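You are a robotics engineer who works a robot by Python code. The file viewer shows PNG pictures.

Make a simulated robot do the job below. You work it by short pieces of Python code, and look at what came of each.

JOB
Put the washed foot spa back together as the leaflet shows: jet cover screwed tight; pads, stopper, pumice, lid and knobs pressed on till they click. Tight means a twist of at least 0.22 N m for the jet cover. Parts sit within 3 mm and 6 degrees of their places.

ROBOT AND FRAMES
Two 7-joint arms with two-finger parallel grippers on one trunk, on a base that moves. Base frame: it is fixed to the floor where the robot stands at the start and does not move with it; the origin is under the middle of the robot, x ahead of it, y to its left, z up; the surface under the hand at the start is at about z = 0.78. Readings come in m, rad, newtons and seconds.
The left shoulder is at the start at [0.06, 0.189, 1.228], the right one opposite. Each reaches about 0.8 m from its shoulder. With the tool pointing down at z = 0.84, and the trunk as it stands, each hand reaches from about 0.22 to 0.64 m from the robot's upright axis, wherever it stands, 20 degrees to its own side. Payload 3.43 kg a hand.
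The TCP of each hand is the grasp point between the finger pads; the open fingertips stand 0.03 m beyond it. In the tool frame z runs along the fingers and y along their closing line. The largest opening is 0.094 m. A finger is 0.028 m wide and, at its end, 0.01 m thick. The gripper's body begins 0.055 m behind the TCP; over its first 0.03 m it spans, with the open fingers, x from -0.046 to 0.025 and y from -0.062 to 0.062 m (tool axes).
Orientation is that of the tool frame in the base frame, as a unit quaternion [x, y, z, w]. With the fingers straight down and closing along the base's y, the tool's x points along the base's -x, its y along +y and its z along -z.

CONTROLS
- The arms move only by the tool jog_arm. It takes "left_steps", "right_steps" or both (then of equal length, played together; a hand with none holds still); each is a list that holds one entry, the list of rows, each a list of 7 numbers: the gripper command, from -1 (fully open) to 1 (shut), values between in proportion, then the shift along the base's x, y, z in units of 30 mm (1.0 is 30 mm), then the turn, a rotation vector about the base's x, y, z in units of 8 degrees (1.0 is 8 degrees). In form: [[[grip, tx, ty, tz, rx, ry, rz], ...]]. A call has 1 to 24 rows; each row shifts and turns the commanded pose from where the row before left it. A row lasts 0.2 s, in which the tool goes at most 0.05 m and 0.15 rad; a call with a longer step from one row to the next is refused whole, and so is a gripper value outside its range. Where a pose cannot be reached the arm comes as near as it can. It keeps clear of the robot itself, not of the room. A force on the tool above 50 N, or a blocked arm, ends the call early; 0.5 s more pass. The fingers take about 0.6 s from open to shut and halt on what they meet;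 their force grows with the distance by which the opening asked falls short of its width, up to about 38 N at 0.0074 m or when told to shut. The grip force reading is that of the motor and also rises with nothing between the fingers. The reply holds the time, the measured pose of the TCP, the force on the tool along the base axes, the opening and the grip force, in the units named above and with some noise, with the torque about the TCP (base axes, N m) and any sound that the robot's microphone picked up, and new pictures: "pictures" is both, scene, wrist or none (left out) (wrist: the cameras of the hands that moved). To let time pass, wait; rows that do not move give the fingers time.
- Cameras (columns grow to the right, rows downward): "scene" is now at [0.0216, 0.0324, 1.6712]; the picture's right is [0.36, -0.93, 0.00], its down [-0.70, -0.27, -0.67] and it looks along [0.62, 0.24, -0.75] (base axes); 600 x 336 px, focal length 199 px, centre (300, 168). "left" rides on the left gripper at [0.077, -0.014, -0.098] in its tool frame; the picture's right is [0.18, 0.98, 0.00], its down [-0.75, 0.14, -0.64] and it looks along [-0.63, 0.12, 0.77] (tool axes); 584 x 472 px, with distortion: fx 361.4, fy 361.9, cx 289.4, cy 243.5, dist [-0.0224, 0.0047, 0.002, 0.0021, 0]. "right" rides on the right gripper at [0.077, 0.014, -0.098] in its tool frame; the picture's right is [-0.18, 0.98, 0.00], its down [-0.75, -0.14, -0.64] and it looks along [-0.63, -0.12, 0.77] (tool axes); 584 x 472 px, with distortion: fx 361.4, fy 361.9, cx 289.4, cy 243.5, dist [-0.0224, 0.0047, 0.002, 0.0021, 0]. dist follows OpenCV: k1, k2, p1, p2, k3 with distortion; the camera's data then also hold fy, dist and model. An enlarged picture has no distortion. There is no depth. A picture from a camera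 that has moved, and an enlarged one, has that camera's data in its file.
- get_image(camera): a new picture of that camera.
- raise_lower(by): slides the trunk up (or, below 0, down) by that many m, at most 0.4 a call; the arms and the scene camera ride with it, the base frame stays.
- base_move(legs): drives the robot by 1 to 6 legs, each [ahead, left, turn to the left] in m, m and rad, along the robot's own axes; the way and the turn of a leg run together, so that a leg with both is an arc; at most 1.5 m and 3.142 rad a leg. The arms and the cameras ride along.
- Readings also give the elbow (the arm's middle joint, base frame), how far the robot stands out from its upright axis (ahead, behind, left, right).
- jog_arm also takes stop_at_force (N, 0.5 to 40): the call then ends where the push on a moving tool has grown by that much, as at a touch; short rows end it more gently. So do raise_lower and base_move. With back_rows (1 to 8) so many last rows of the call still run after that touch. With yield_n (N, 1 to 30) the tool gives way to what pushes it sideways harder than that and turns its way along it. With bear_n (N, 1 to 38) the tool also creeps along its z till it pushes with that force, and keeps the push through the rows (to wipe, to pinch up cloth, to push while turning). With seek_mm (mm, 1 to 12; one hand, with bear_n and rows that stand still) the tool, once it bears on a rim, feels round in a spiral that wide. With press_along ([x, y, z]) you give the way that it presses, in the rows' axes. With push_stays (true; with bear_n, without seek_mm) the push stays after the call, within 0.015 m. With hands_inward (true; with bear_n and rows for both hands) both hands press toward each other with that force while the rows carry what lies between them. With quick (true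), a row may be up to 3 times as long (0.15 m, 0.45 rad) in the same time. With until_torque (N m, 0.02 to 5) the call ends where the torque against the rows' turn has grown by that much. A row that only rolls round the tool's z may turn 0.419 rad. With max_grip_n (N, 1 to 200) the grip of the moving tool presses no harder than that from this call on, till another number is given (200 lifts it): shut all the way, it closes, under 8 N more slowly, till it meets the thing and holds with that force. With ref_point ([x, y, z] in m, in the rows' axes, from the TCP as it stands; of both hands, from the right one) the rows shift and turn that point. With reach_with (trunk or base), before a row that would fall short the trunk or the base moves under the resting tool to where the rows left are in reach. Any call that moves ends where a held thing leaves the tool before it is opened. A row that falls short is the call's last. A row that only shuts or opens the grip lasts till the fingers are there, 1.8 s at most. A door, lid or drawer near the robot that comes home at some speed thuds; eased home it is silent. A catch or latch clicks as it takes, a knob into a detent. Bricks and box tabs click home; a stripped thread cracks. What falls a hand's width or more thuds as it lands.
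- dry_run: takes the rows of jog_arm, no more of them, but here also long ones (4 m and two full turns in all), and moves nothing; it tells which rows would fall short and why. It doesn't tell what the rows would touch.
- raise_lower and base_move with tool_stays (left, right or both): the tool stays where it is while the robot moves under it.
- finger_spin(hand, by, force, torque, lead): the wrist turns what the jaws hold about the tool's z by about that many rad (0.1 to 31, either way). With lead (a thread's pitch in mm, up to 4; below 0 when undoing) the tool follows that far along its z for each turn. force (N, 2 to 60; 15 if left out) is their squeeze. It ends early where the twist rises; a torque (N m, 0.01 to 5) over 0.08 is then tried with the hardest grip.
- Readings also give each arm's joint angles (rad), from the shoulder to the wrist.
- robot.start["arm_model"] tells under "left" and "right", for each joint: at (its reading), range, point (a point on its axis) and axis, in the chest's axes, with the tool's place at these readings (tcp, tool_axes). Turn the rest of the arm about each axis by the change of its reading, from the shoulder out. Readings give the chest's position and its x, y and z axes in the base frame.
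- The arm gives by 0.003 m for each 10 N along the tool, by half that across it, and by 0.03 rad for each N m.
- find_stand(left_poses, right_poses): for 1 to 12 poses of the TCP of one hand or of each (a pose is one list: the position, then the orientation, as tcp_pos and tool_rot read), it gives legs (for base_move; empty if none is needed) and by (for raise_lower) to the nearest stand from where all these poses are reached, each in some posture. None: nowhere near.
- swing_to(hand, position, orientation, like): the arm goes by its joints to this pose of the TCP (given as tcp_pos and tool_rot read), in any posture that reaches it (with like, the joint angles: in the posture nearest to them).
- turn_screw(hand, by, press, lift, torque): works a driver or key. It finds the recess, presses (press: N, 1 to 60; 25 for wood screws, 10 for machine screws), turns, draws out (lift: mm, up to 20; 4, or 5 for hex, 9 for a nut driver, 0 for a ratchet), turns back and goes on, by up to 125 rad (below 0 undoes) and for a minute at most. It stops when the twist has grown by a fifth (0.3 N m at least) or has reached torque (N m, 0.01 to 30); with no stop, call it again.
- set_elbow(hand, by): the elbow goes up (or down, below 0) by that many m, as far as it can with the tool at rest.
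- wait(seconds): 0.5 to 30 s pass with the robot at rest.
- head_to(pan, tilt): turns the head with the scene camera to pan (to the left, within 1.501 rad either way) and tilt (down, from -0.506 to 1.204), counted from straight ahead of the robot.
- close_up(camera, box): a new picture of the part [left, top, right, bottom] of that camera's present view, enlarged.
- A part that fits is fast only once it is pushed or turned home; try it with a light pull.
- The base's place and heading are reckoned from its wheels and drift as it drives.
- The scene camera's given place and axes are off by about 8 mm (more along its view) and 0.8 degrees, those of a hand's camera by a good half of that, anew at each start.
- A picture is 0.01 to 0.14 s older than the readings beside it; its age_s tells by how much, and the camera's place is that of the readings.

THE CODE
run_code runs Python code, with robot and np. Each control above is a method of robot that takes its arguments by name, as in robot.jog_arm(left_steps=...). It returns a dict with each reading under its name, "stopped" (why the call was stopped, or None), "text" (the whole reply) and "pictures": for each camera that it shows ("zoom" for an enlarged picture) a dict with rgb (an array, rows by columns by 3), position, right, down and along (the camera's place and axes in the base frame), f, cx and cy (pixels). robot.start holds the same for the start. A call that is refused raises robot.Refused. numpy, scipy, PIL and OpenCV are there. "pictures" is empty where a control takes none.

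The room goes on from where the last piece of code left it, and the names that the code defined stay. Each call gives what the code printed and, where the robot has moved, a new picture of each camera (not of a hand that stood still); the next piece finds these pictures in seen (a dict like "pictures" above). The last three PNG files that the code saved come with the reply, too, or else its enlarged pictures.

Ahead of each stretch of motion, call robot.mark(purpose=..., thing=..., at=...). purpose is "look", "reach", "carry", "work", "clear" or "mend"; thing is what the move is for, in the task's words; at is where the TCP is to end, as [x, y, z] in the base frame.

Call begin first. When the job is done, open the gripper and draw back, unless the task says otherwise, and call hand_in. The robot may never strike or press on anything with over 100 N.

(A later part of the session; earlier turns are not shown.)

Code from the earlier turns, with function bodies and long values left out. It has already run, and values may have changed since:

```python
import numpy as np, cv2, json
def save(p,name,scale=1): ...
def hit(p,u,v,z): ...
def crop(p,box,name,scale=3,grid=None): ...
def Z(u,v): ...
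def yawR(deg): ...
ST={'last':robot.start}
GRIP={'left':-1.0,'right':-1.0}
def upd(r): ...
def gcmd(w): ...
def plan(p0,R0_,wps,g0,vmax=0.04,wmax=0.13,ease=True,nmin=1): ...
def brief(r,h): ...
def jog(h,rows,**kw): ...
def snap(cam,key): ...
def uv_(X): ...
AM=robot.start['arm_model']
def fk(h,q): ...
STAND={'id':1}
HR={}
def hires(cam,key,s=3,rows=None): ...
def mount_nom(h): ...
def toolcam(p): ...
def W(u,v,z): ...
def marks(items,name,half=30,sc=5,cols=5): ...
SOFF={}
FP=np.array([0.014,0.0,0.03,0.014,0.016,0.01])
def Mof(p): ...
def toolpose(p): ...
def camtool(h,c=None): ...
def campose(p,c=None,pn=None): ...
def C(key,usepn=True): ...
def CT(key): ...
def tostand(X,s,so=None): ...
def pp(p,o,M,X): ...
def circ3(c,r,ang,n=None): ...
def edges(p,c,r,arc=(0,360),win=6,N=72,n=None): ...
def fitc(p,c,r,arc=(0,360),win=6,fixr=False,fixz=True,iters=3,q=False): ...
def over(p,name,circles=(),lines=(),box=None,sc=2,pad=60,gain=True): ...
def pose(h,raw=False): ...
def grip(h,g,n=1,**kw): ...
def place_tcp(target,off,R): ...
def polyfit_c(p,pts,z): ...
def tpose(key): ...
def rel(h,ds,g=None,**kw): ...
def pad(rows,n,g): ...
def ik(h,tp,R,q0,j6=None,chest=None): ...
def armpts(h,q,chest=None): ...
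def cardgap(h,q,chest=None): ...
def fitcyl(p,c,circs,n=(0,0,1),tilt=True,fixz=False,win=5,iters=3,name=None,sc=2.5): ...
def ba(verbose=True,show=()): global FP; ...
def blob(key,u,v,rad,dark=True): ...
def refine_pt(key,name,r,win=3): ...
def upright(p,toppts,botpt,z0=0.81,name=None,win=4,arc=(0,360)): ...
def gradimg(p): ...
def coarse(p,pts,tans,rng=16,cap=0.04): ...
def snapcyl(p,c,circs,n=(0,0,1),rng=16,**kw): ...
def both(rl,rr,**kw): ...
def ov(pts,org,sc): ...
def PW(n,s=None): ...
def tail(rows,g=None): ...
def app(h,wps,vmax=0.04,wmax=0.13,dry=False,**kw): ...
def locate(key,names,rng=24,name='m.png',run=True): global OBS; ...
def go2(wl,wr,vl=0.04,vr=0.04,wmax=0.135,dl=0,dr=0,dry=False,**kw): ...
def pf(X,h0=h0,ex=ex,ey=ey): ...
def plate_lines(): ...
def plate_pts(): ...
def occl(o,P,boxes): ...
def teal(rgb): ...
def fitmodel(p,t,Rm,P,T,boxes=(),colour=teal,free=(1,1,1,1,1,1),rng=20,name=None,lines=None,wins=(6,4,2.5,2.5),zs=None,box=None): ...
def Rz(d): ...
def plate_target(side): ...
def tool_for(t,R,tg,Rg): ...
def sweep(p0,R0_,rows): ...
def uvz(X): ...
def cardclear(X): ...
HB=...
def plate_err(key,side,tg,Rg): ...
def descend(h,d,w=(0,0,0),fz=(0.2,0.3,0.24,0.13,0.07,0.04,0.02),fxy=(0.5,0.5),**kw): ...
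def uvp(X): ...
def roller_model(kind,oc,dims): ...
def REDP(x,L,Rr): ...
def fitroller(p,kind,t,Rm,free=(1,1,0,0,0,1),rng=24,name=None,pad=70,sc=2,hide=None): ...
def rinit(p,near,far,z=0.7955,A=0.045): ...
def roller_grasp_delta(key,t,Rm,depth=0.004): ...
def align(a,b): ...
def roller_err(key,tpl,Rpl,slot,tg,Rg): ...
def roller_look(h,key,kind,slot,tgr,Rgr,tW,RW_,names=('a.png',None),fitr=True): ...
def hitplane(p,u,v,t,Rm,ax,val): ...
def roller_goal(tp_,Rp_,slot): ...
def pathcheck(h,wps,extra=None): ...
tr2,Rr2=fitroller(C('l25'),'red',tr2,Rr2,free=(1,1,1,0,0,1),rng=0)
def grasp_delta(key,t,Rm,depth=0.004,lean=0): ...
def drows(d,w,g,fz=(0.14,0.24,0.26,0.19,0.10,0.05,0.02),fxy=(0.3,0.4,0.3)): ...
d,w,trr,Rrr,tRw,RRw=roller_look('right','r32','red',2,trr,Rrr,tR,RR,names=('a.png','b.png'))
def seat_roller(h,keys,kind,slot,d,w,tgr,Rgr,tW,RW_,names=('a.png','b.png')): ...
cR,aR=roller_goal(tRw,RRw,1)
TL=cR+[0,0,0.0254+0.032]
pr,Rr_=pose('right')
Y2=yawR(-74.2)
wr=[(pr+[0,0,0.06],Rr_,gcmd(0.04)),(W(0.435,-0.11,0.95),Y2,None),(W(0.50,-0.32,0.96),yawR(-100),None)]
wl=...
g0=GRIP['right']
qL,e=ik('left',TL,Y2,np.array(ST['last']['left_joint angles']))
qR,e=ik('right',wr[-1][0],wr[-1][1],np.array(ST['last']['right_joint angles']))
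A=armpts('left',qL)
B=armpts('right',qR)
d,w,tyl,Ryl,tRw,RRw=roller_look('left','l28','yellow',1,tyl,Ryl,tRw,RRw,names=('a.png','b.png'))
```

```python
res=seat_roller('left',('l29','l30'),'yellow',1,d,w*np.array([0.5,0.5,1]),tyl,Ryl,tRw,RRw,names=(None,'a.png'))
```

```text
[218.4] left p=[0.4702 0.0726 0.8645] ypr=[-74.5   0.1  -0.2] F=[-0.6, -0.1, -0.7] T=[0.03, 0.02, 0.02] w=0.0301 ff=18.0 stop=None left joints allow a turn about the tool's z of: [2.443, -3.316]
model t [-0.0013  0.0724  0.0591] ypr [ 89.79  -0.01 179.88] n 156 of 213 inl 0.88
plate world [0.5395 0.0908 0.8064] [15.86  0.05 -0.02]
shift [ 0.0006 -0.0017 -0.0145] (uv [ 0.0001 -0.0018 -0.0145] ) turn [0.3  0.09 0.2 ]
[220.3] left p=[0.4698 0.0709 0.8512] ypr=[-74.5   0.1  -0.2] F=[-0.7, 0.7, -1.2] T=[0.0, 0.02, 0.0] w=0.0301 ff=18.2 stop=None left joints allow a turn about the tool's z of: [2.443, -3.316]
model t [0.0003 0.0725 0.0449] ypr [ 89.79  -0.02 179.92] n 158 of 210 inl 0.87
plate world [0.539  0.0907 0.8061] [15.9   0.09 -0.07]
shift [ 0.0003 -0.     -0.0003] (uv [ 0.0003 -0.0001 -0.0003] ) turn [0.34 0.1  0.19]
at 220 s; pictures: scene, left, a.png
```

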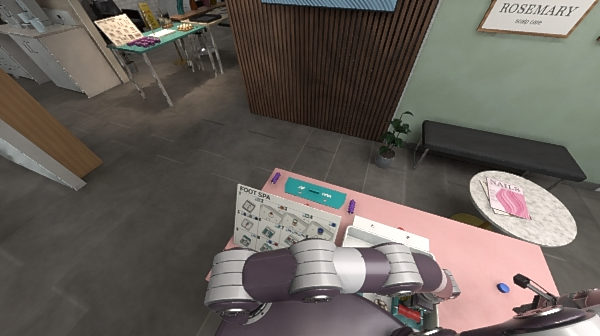

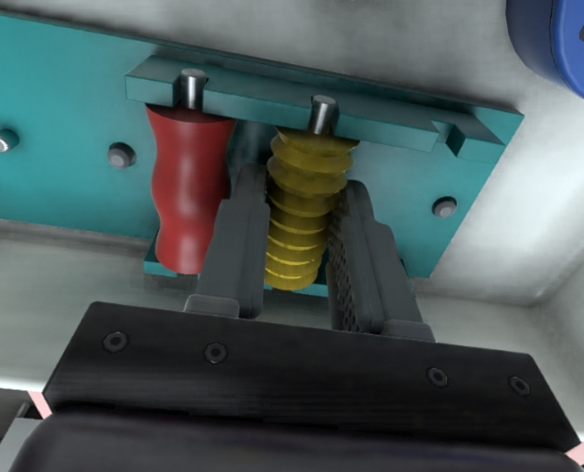

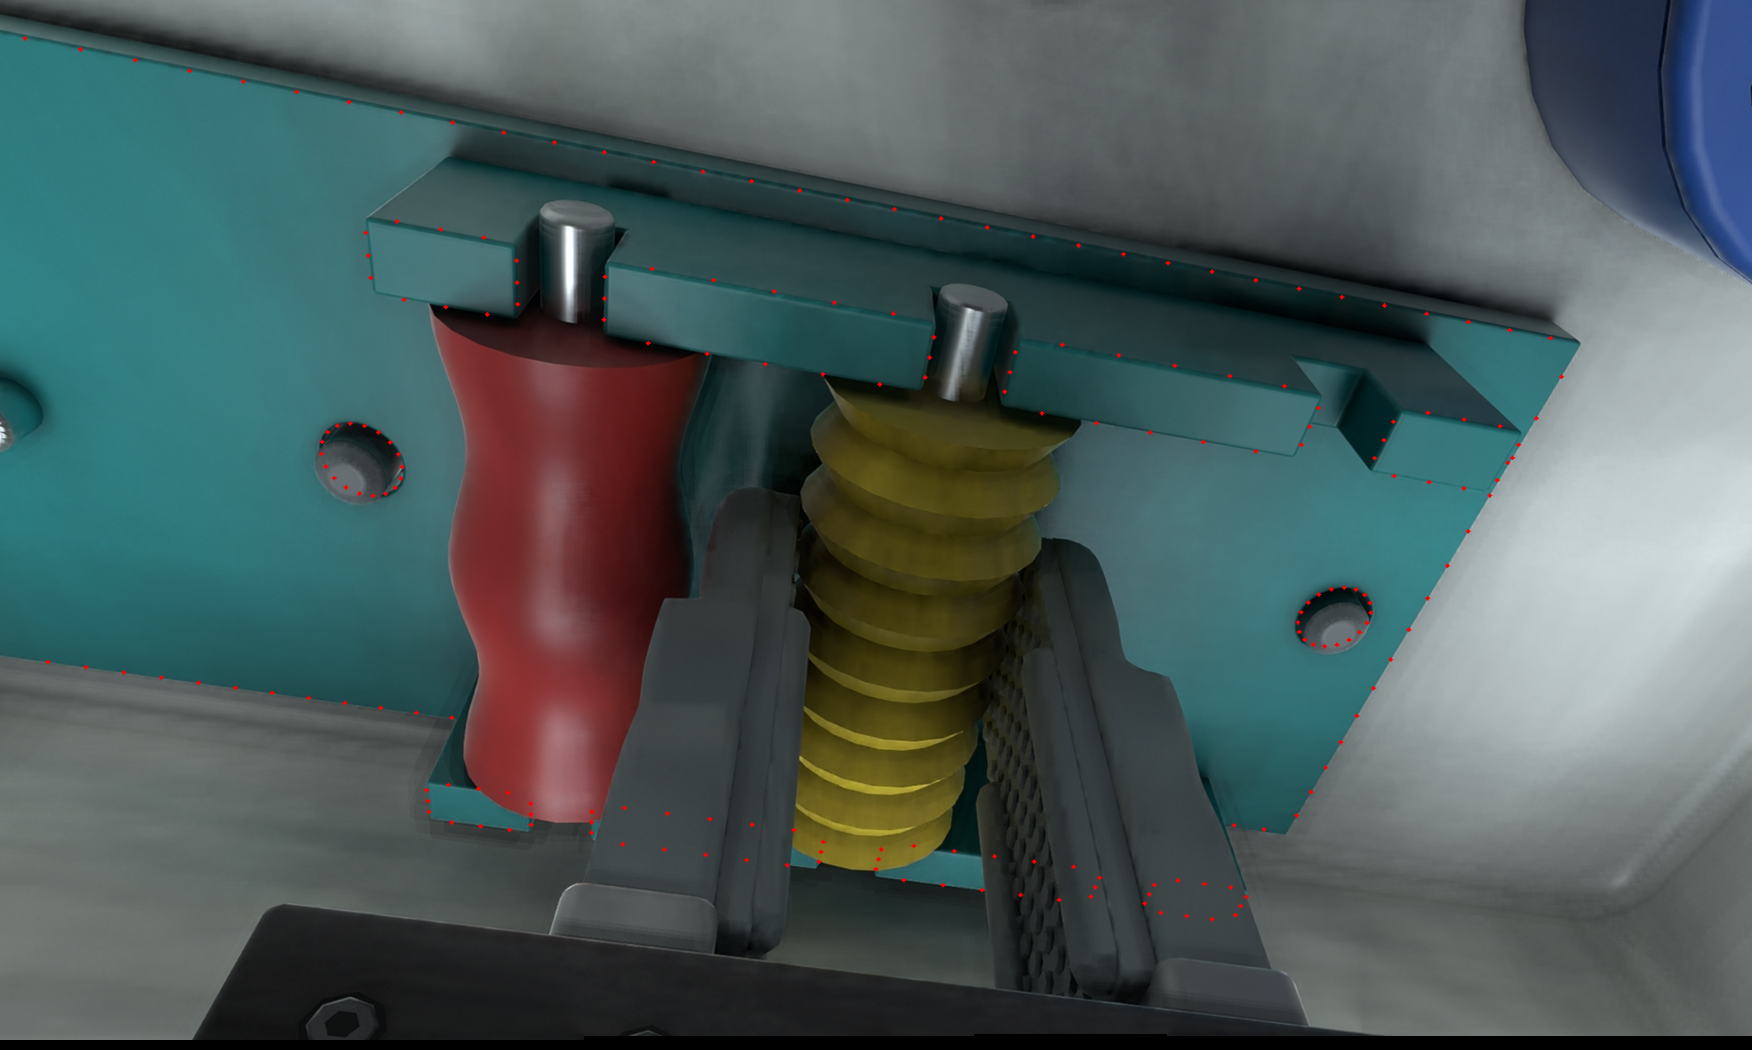

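```python
def leave(h,wps,wopen=0.036,first=(0.004,0.009),**kw):
    """open a little, rise slowly clear of the neighbours, then go on"""
    grip(h,gcmd(wopen));p0,R0_=pose(h);up=sum(first)
    rows=[[GRIP[h],0,0,x/0.03,0,0,0] for x in first]+tail(plan(p0+[0,0,up],R0_,wps,GRIP[h],**kw))
    chk=rows if len(rows)<=24 else plan(p0,R0_,wps,GRIP[h],0.04*len(rows)/21,0.13*len(rows)/21)[:24]
    t=robot.dry_run(**{h+'_steps':[chk]})['text']
    if 'every row' not in t: raise RuntimeError('NOT RUN: '+t)
    return rows
pl,Rl=pose('left')
wl=[(pl+[0,0,0.055],Rl,gcmd(0.037)),(W(0.49,-0.05,0.945),Y2,gcmd(0.045)),(W(0.60,0.02,0.962),Y2,gcmd(0.05)),(W(0.695,0.13,0.965),yawR(-78),None),(W(0.70,0.31,0.94),yawR(-95),None),(tr2+[0,0,0.088],yawR(-98),None)]
p0,R0_=pose('left');print(min(cardclear(p_+R_.apply(HB)) for p_,R_ in sweep(p0,R0_,plan(p0,R0_,wl,0))))
robot.mark(purpose='clear',thing='second yellow roller',at=list(map(float,wl[0][0])))
rows=leave('left',wl)
robot.mark(purpose='reach',thing='second red roller',at=list(map(float,tr2+[0,0,0.026])))
r=jog('left',rows)
hires('left','l31');tr2,Rr2=fitroller(C('l31'),'red',tr2,Rr2,free=(1,1,1,0,0,1),name='a.png',sc=1.2);print(uvp(tr2))
dl,wl_,_=grasp_delta('l31',tr2,Rr2);print(dl,wl_)
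```

```text
0.03664110876477238
[221.2] left p=[0.4702 0.0709 0.851 ] ypr=[-74.3   0.2   0.1] F=[-0.2, -0.9, -0.6] T=[0.02, -0.02, -0.03] w=0.0359 ff=0.1 stop=None left joints allow a turn about the tool's z of: [2.443, -3.316]
[225.9] left p=[0.5627 0.5684 0.8859] ypr=[-97.7  -0.6  -0.4] F=[-1.1, -0.2, -0.1] T=[-0.06, -0.04, 0.0] w=0.0496 ff=0.0 stop=None left joints allow a turn about the tool's z of: [1.047, -4.887]
model t [0.5631 0.5687 0.7945] ypr [82.02  0.    0.  ] n 204 of 204 inl 0.83
model t [0.5631 0.5687 0.7945] ypr [82.03  0.    0.  ] n 204 of 204 inl 0.84
[0.6987 0.3902 0.7945]
[-0.0007  0.0005 -0.0646] [ 0.4242 -0.2311 -0.286 ]
at 226 s; pictures: scene, left, a.png
```

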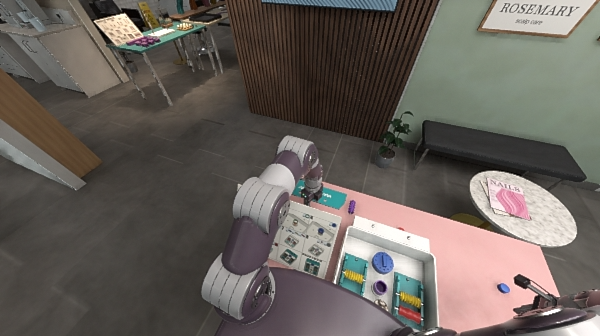

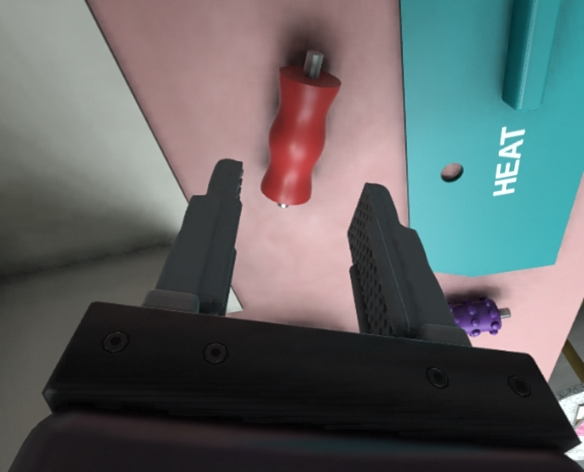

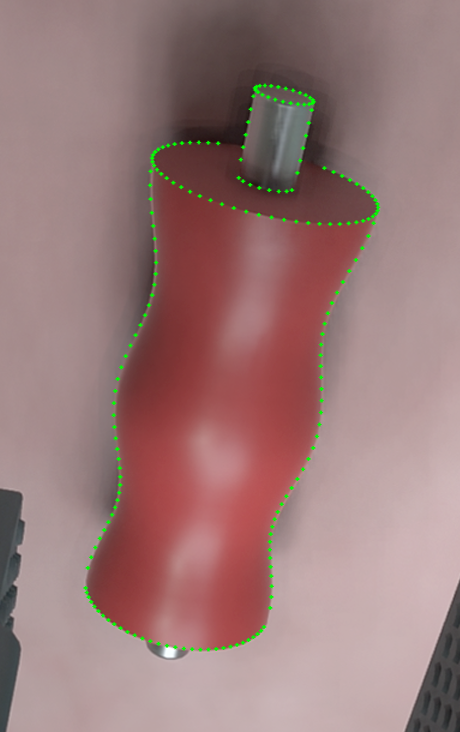

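```python
r=jog('left',drows(dl,wl_,gcmd(0.046)))
hires('left','l32');tp,R=tpose('l32');trl,Rrl=fitroller(CT('l32'),'red',R.T@(tr2-tp),R.T@Rr2,free=(1,1,1,0,1,1),name='c.png',sc=1)
assert abs(trl[1])<0.003 and abs(trl[0])<0.003 and 0.022<trl[2]<0.028
tLw,RLw=np.array([0.4840,0.2828,0.8064]),Rz(16.33)
cL,aL=roller_goal(tLw,RLw,2);Y3=yawR(-73.7);TL=cL+[0,0,0.032]-Y3.apply([trl[0],0,trl[2]]);print(uvp(TL))
robot.mark(purpose='carry',thing='second red roller',at=list(map(float,TL)))
grip('left',1.0,max_grip_n=20)
pl,Rl=pose('left')
wl=[(pl+[0,0,0.06],Rl,None),(W(0.703,0.33,0.935),yawR(-92),None),(W(0.70,0.14,0.962),yawR(-76),None),(W(0.62,0.08,0.962),Y3,None),(W(0.50,0.10,0.955),Y3,None),(W(0.435,0.135,0.94),Y3,None),(TL+[0,0,0.03],Y3,None),(TL,Y3,None)]
print(min(cardclear(p_+R_.apply(HB)) for p_,R_ in sweep(pl,Rl,plan(pl,Rl,wl,0))))
r=app('left',wl)
d,w,trl,Rrl,tLw,RLw=roller_look('left','l33','red',2,trl,Rrl,tLw,RLw,names=('a.png','b.png'))
```

```text
[227.5] left p=[0.5631 0.567  0.82  ] ypr=[-98.2   0.    0.2] F=[0.3, -0.3, -1.0] T=[0.02, -0.03, 0.01] w=0.0466 ff=0.0 stop=None left joints allow a turn about the tool's z of: [1.047, -4.887]
model t [ 0.0006 -0.0011  0.0259] ypr [  -0.17   -0.3  -179.92] n 204 of 204 inl 0.76
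model t [ 0.0006 -0.0012  0.0258] ypr [  -0.17   -0.29 -179.92] n 204 of 204 inl 0.82
[0.4263 0.1365 0.8842]
[228.4] left p=[0.5627 0.5671 0.8198] ypr=[-98.    0.2  -0.1] F=[0.4, 0.6, 0.9] T=[0.01, 0.04, 0.02] w=0.0303 ff=14.1 stop=None left joints allow a turn about the tool's z of: [1.047, -4.887]
0.03697822759553246
[233.0] left p=[0.3719 0.2507 0.8833] ypr=[-73.9  -0.1   0.1] F=[0.4, -0.8, -1.6] T=[-0.01, 0.03, 0.0] w=0.0298 ff=18.9 stop=None left joints allow a turn about the tool's z of: [5.236, -3.491]
model t [-0.0009  0.1173  0.0779] ypr [ 89.88  -0.11 179.46] n 188 of 233 inl 0.73
model t [-0.      0.0001  0.0253] ypr [  -0.05   -0.27 -179.92] n 193 of 204 inl 0.81
model t [-0.      0.0001  0.0253] ypr [  -0.08   -0.23 -179.92] n 191 of 204 inl 0.84
plate world [0.4834 0.283  0.807 ] [16.25 -0.01 -0.45]
shift [ 0.0003 -0.0007 -0.0324] (uv [ 0.0001 -0.0008 -0.0324] ) turn [-0.3  -0.09  0.04]
at 233 s; pictures: scene, left, c.png, a.png, b.png
```

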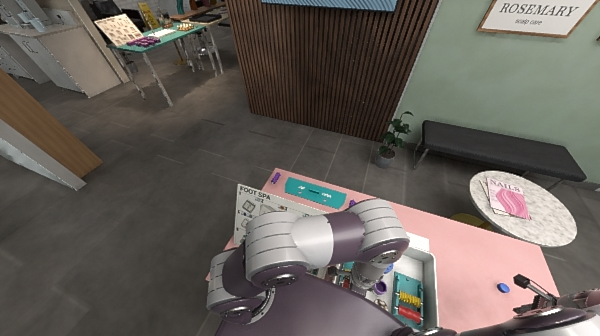

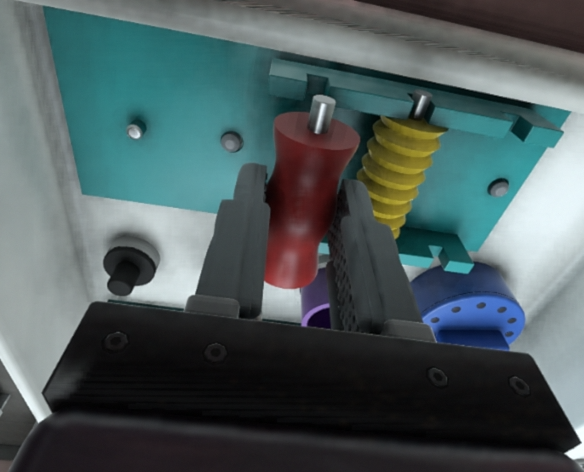

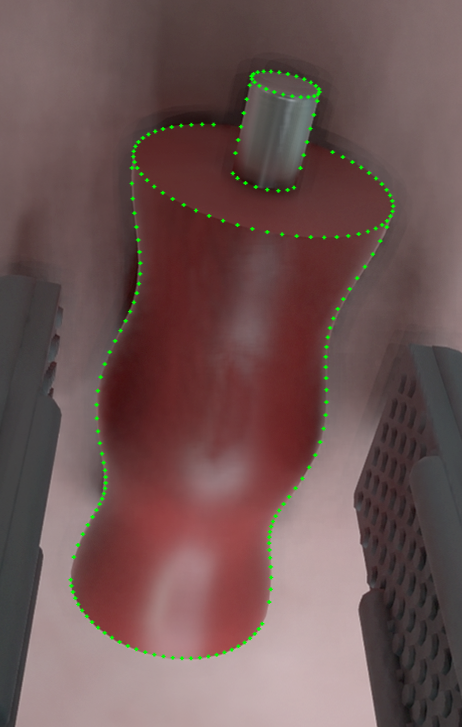

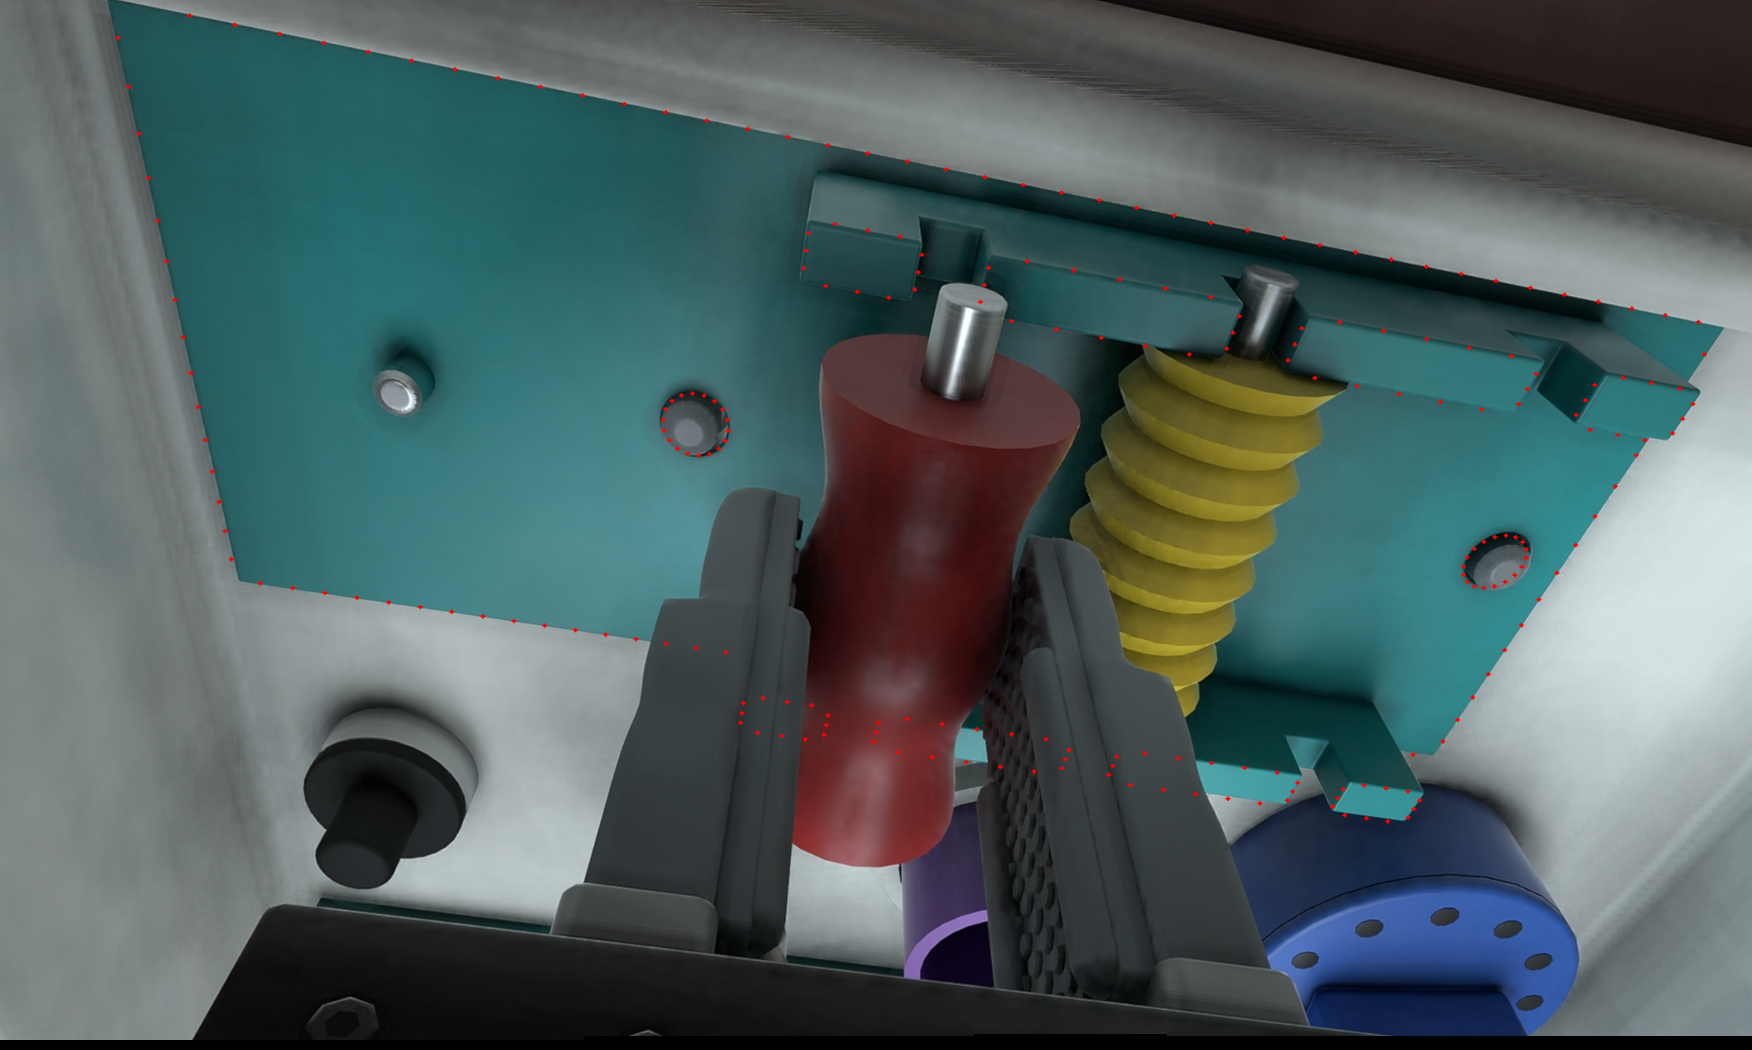

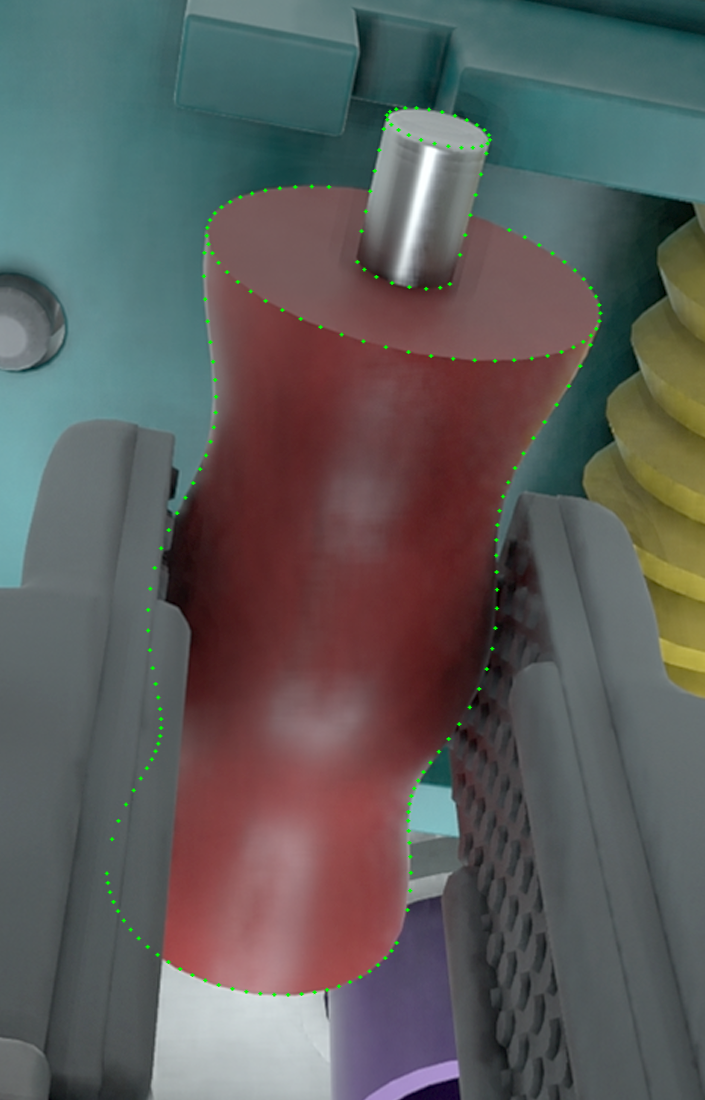

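```python
res=seat_roller('left',('l34','l35'),'red',2,d,w*np.array([0.3,0.3,1]),trl,Rrl,tLw,RLw,names=(None,'a.png'))
crop(HR['l27'],(980,380,1400,660),'b.png',scale=3)
s=hires('scene','s32');crop(s,(760,480,1120,680),'c.png',scale=4)
```

```text
[234.4] left p=[0.3703 0.2488 0.865 ] ypr=[-73.5  -0.3   0.2] F=[-0.2, -0.2, -0.4] T=[0.02, -0.01, 0.01] w=0.0298 ff=18.3 stop=None left joints allow a turn about the tool's z of: [5.236, -3.491]
model t [0.0006 0.1171 0.0602] ypr [  90.26   -0.44 -179.65] n 129 of 225 inl 0.88
plate world [0.4833 0.2831 0.8063] [16.35  0.16  0.08]
shift [-0.0001  0.0007 -0.0141] (uv [ 0.0001  0.0007 -0.0141] ) turn [ 0.55  0.16 -0.34]
[236.2] left p=[0.3699 0.2487 0.851 ] ypr=[-73.9  -0.3   0.2] F=[-0.1, 0.1, 0.0] T=[-0.01, 0.0, 0.0] w=0.0298 ff=18.5 stop=None left joints allow a turn about the tool's z of: [5.236, -3.491]
model t [0.0012 0.1173 0.0464] ypr [ 89.77  -0.16 179.99] n 129 of 217 inl 0.87
plate world [0.4826 0.2834 0.806 ] [16.35  0.01 -0.18]
shift [-0.0001  0.0007 -0.0008] (uv [ 0.0001  0.0007 -0.0008] ) turn [0.21 0.06 0.15]
at 236 s; pictures: scene, left, a.png, b.png, c.png
```

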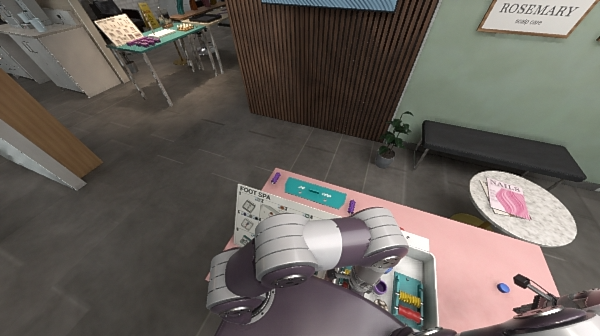

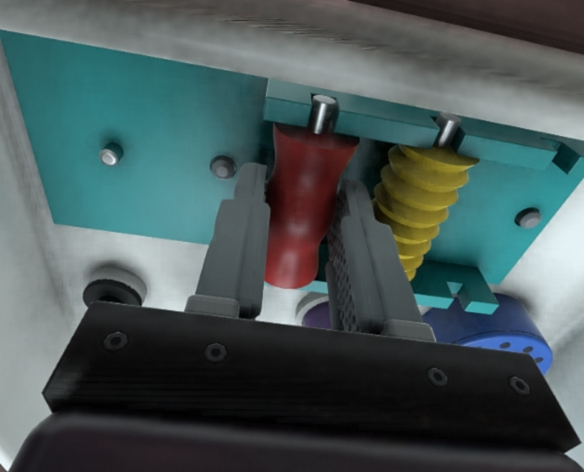

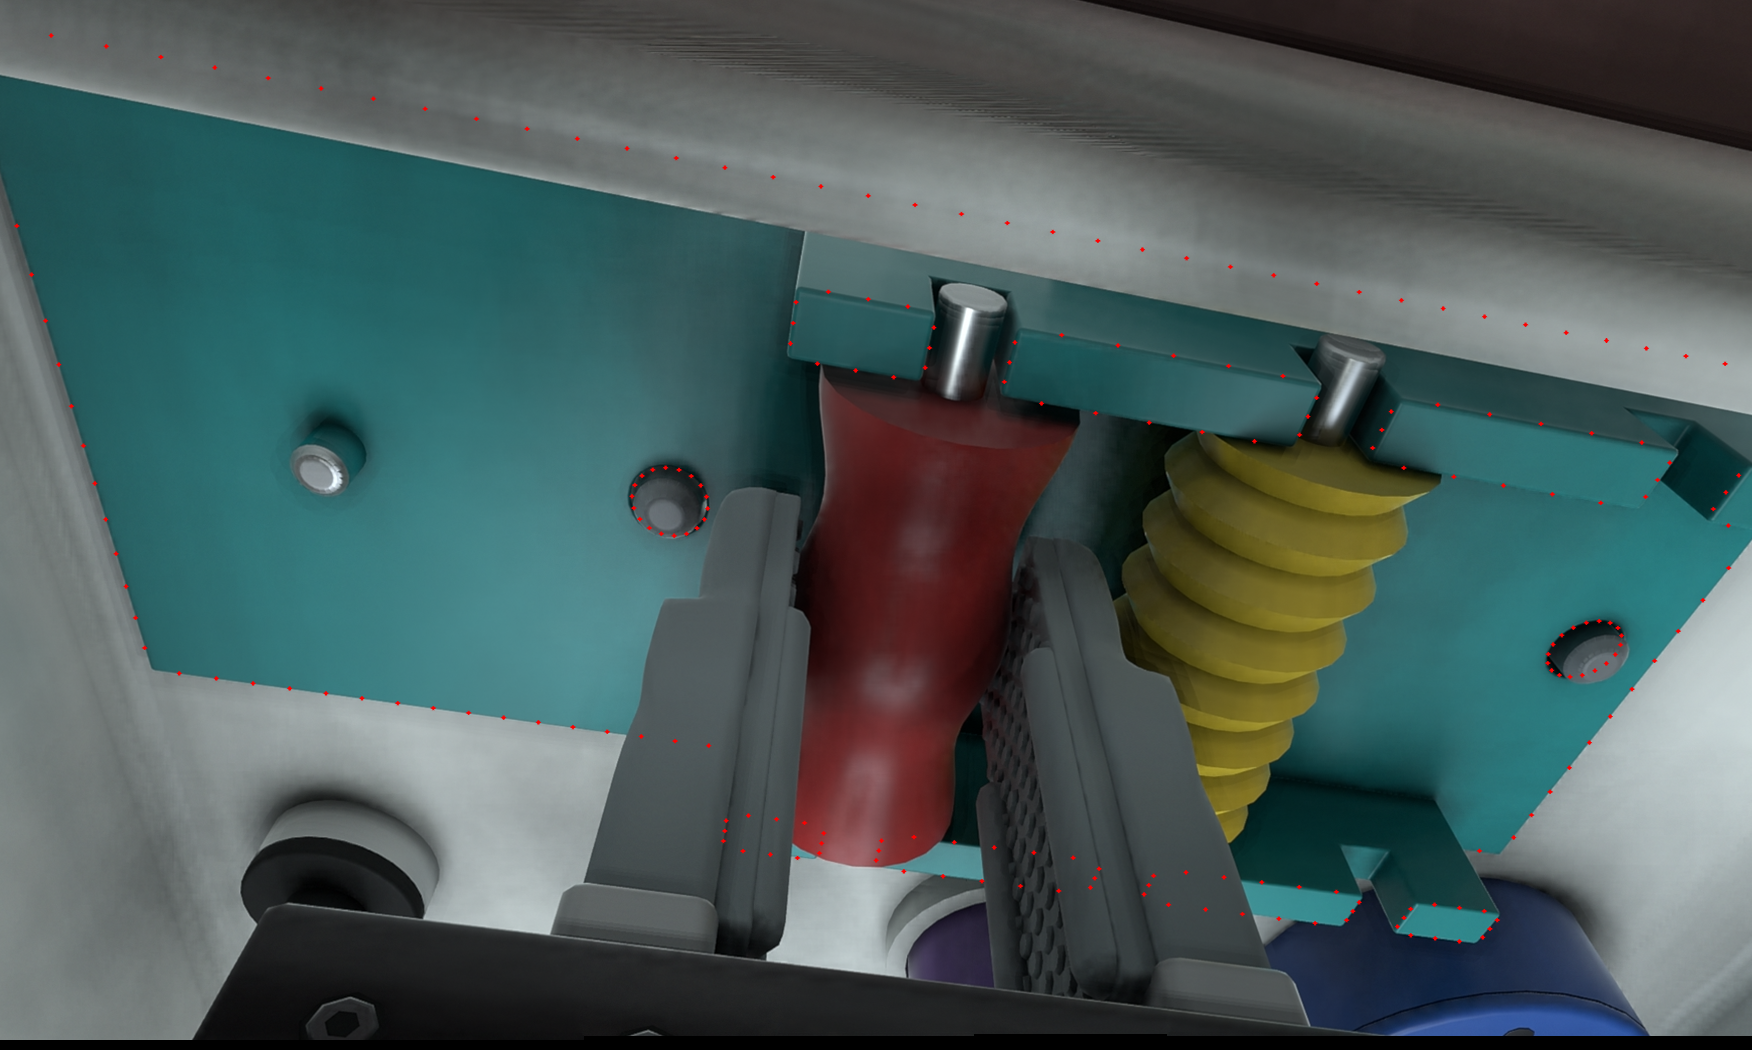

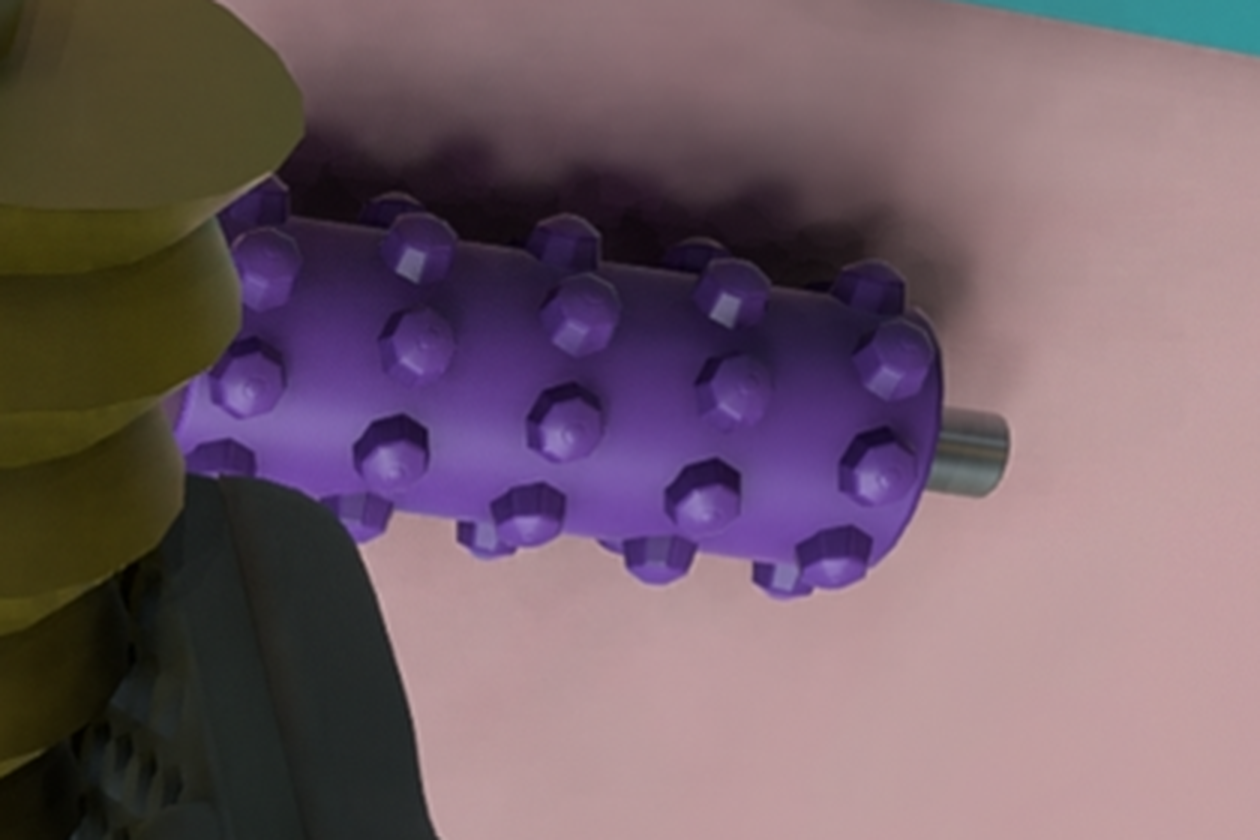

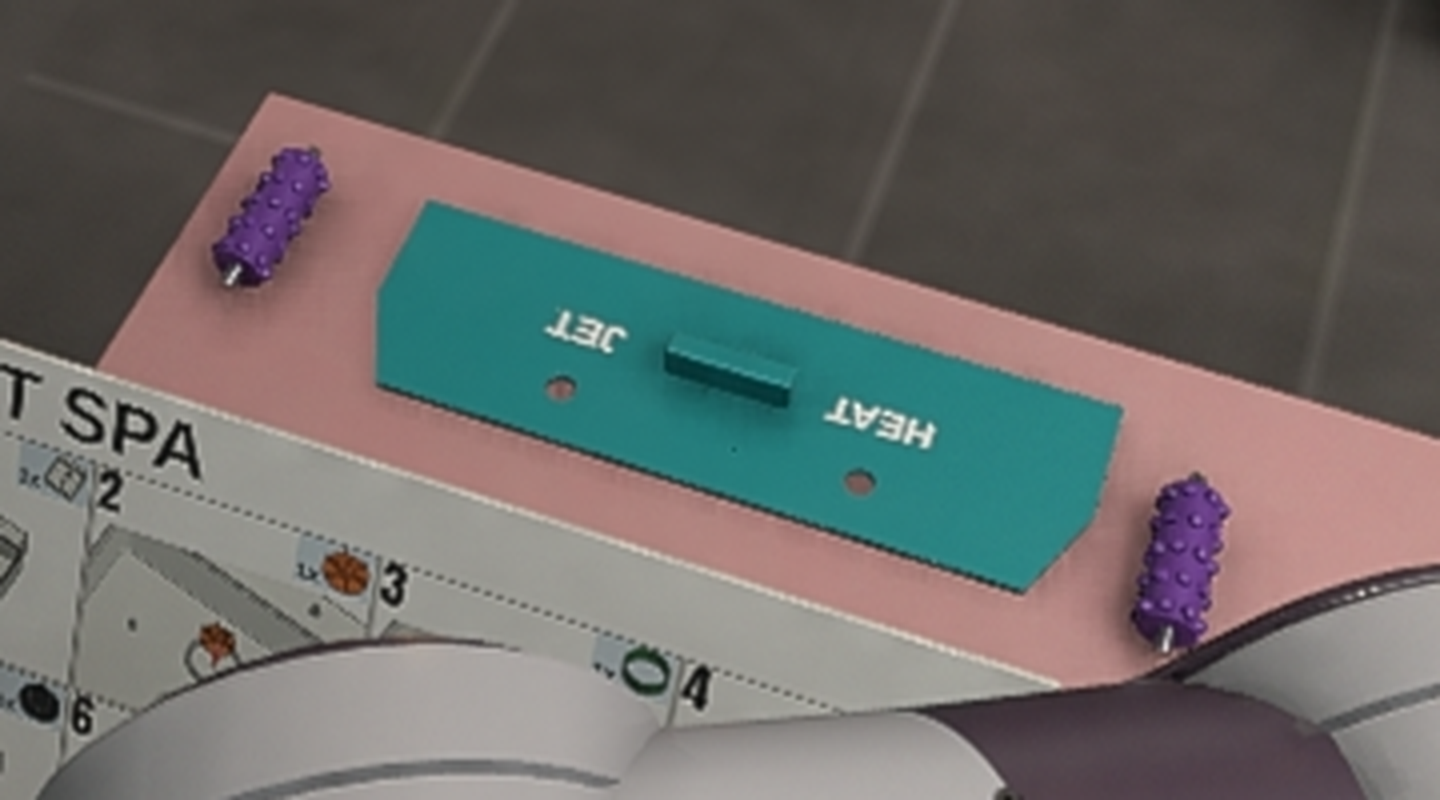

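```python
p=C('s32')
def sp(u,v,z): return hit(p,760+u/4,480+v/4,z)
a,b=sp(228,283,0.7955),sp(314,150,0.7955);print(uvp(a),uvp(b),np.linalg.norm(a-b));pu1=(a+b)/2;az1=np.degrees(np.arctan2(*(b-a)[1::-1]))
a,b=sp(1165,648,0.7955),sp(1198,474,0.7955);print(uvp(a),uvp(b),np.linalg.norm(a-b));pu2=(a+b)/2;az2=np.degrees(np.arctan2(*(b-a)[1::-1]))
print(uvp(pu1),az1,uvp(pu2),az2)
q=C('l27');print('l27 far end',uvp(hit(q,980+1000/3,380+455/3,0.7955)),uvp(hit(q,980+200/3,380+365/3,0.7955)))
print('lid holes scene',uvp(sp(562,388,0.785)),uvp(sp(860,483,0.785)),'hand',uvp(hit(C('l25'),1249,597,0.785)),uvp(hit(C('l25'),1062,984,0.785)))
SH=W(0.068,0.049,0)
pl,Rl=pose('left');pr,Rr_=pose('right')
wl=[(pl+[0,0,0.055],Rl,gcmd(0.037)),(W(0.45,0.125,0.945),Y3,gcmd(0.045)),(W(0.52,0.095,0.96),Y3,gcmd(0.05)),(W(0.62,0.085,0.965),Y3,None),(W(0.705,0.15,0.965),yawR(-66),None),(W(0.745,0.36,0.945),yawR(-25),None),(pu1-SH+[0,0,0.10],yawR(az1),None)]
wr=[(W(0.66,-0.12,0.965),yawR(-50),gcmd(0.05)),(pu2-SH+[0,0,0.155],yawR(az2),None)]
print(min(cardclear(p_+R_.apply(HB)) for p_,R_ in sweep(pl,Rl,plan(pl,Rl,wl,0))),min(cardclear(p_+R_.apply(HB)) for p_,R_ in sweep(pr,Rr_,plan(pr,Rr_,wr,0))))
go2(wl,wr,dr=8,dry=True)
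r=ST['last'];ch=(np.array(r['chest position'])+SH,np.array(r['chest axes']).T)
for h,t_,yw in (('left',pu1+[0,0,0.026],az1),('right',pu2+[0,0,0.026],az2),('left',W(0.516,0.138,0.851),106.3),('right',W(0.516,-0.061,0.851),-74)):
    q_,e=ik(h,t_,yawR(yw),np.array(r[h+'_joint angles']),chest=ch);print(h,np.round(q_,2),e,cardgap(h,q_,ch),cardclear(t_+yawR(yw).apply(HB)))
print(AM['left']['range'],r['stands out'])
```

```text
[0.7822 0.6389 0.7955] [0.8697 0.6372 0.7955] 0.0874571546900835
[0.7574 0.1979 0.7955] [0.8454 0.2027 0.7955] 0.088083172809335
[0.826  0.6381 0.7955] 14.995919666166998 [0.8014 0.2003 0.7955] 19.180281214782696
l27 far end [0.8367 0.2055 0.7955] [0.7603 0.2006 0.7955]
lid holes scene [0.7919 0.4769 0.785 ] [0.7936 0.3378 0.785 ] hand [0.7872 0.4814 0.785 ] [0.7874 0.34   0.785 ]
0.03660135284880933 0.07034693102936136
27 every row is in reach
left [ 0.34  1.53  0.13  0.67  0.    0.81 -0.37] 3.594230222753642e-05 [0.15  0.164 0.243 0.257] 0.15935158787404158
right [-0.24  1.27  0.36  0.92 -0.01  0.59  0.2 ] 1.5353847858685868e-05 [0.193 0.184 0.222 0.237] 0.137633484843251
left [-1.03  1.27 -0.21  1.98 -2.86 -0.09 -0.83] 0.023739057728287397 [0.227 0.115 0.115 0.128] 0.053161036353665855
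right [ 0.65  0.56  1.    1.75  0.01 -0.17  0.92] 1.3480090151299701e-05 [0.376 0.306 0.305 0.31 ] 0.1910649190807843
[[-2.25147, 2.25147], [-0.31416, 2.70526], [-0.45379, 1.65806], [0.03491, 2.56563], [-2.86234, 2.86234], [-2.00713, 0.95993], [-3.00197, 3.00197]] [0.363, 0.257, 0.279, 0.595]
at 236 s; pictures: scene
```

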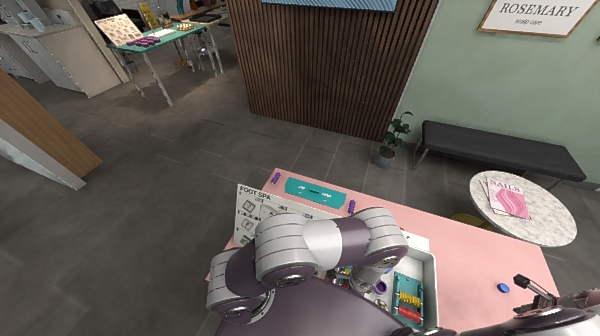

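```python
pu1=W(0.821,0.642,0.7955);pu2=W(0.796,0.203,0.7955)
wl[-1]=(pu1-SH+[0,0,0.095],yawR(az1),None);wr[-1]=(pu2-SH+[0,0,0.155],yawR(az2),None)
robot.mark(purpose='clear',thing='second red roller',at=list(map(float,wl[0][0])))
rl=leave('left',wl)
rr=[[GRIP['right'],0,0,0,0,0,0]]*9+tail(plan(pr,Rr_,wr,GRIP['right']));n=max(len(rl),len(rr));rl=pad(rl,n,0);rr=pad(rr,n,0);print(n)
robot.mark(purpose='reach',thing='purple rollers',at=list(map(float,pu1+[0,0,0.026])))
for i in range(0,n,24):
    r=both(rl[i:i+24],rr[i:i+24]);assert not r['stopped']
hd=ST['last']['robot x, y, heading'][2];leg=Rz(-np.degrees(hd))@SH;print(leg)
r=upd(robot.base_move(legs=[[float(leg[0]),float(leg[1]),0.0]]));STAND['id']=4;SOFF[4]=SOFF[3].copy();brief(r,'left');brief(r,'right');print(r['robot x, y, heading'])
hires('left','l36');hires('right','r36');save(HR['l36'],'a.png');save(HR['r36'],'b.png')
```

```text
[237.0] left p=[0.3707 0.2513 0.8508] ypr=[-74.    0.4  -0. ] F=[0.6, -0.4, 0.2] T=[0.0, -0.01, 0.01] w=0.0357 ff=0.0 stop=None left joints allow a turn about the tool's z of: [5.236, -3.491]
29
[243.0] left p=[0.5617 0.7697 0.8953] ypr=[13.8 -0.2  0.6] F=[-0.2, 0.2, 0.9] T=[0.03, 0.0, 0.03] w=0.0498 ff=0.0 stop=None left joints allow a turn about the tool's z of: [2.618, -3.316] | right joints allow a turn about the tool's z of: [2.618, -3.316]
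[243.0] right p=[0.6586 0.2802 0.9533] ypr=[ 2.3 -0.2  0.1] F=[-0.3, 0.7, -0.9] T=[0.02, 0.03, 0.01] w=0.0492 ff=0.1 stop=None left joints allow a turn about the tool's z of: [2.618, -3.316] | right joints allow a turn about the tool's z of: [2.618, -3.316]
[244.5] left p=[0.5587 0.778  0.8907] ypr=[14.7 -0.2  0.4] F=[1.1, 0.4, 0.3] T=[-0.01, -0.04, -0.01] w=0.0498 ff=0.1 stop=None left joints allow a turn about the tool's z of: [2.618, -3.316] | right joints allow a turn about the tool's z of: [2.793, -3.142]
[244.5] right p=[0.6568 0.3495 0.9502] ypr=[19.   0.1  0.1] F=[-0.8, -0.2, 0.1] T=[0.02, 0.02, -0.02] w=0.0492 ff=0.1 stop=None left joints allow a turn about the tool's z of: [2.618, -3.316] | right joints allow a turn about the tool's z of: [2.793, -3.142]
[0.0687 0.048  0.    ]
[246.2] left p=[0.6121 0.8406 0.8916] ypr=[14.7 -0.2  0.4] F=[-0.5, 0.7, 0.1] T=[0.02, -0.01, 0.04] w=0.0498 ff=0.1 stop=None 
[246.2] right p=[0.707  0.4129 0.9513] ypr=[19.   0.1  0.1] F=[-0.6, 0.8, 1.5] T=[0.02, -0.01, -0.03] w=0.0492 ff=0.1 stop=None 
[0.1833, 0.3314, 0.29]
at 246 s; pictures: scene, right, left, a.png, b.png
```

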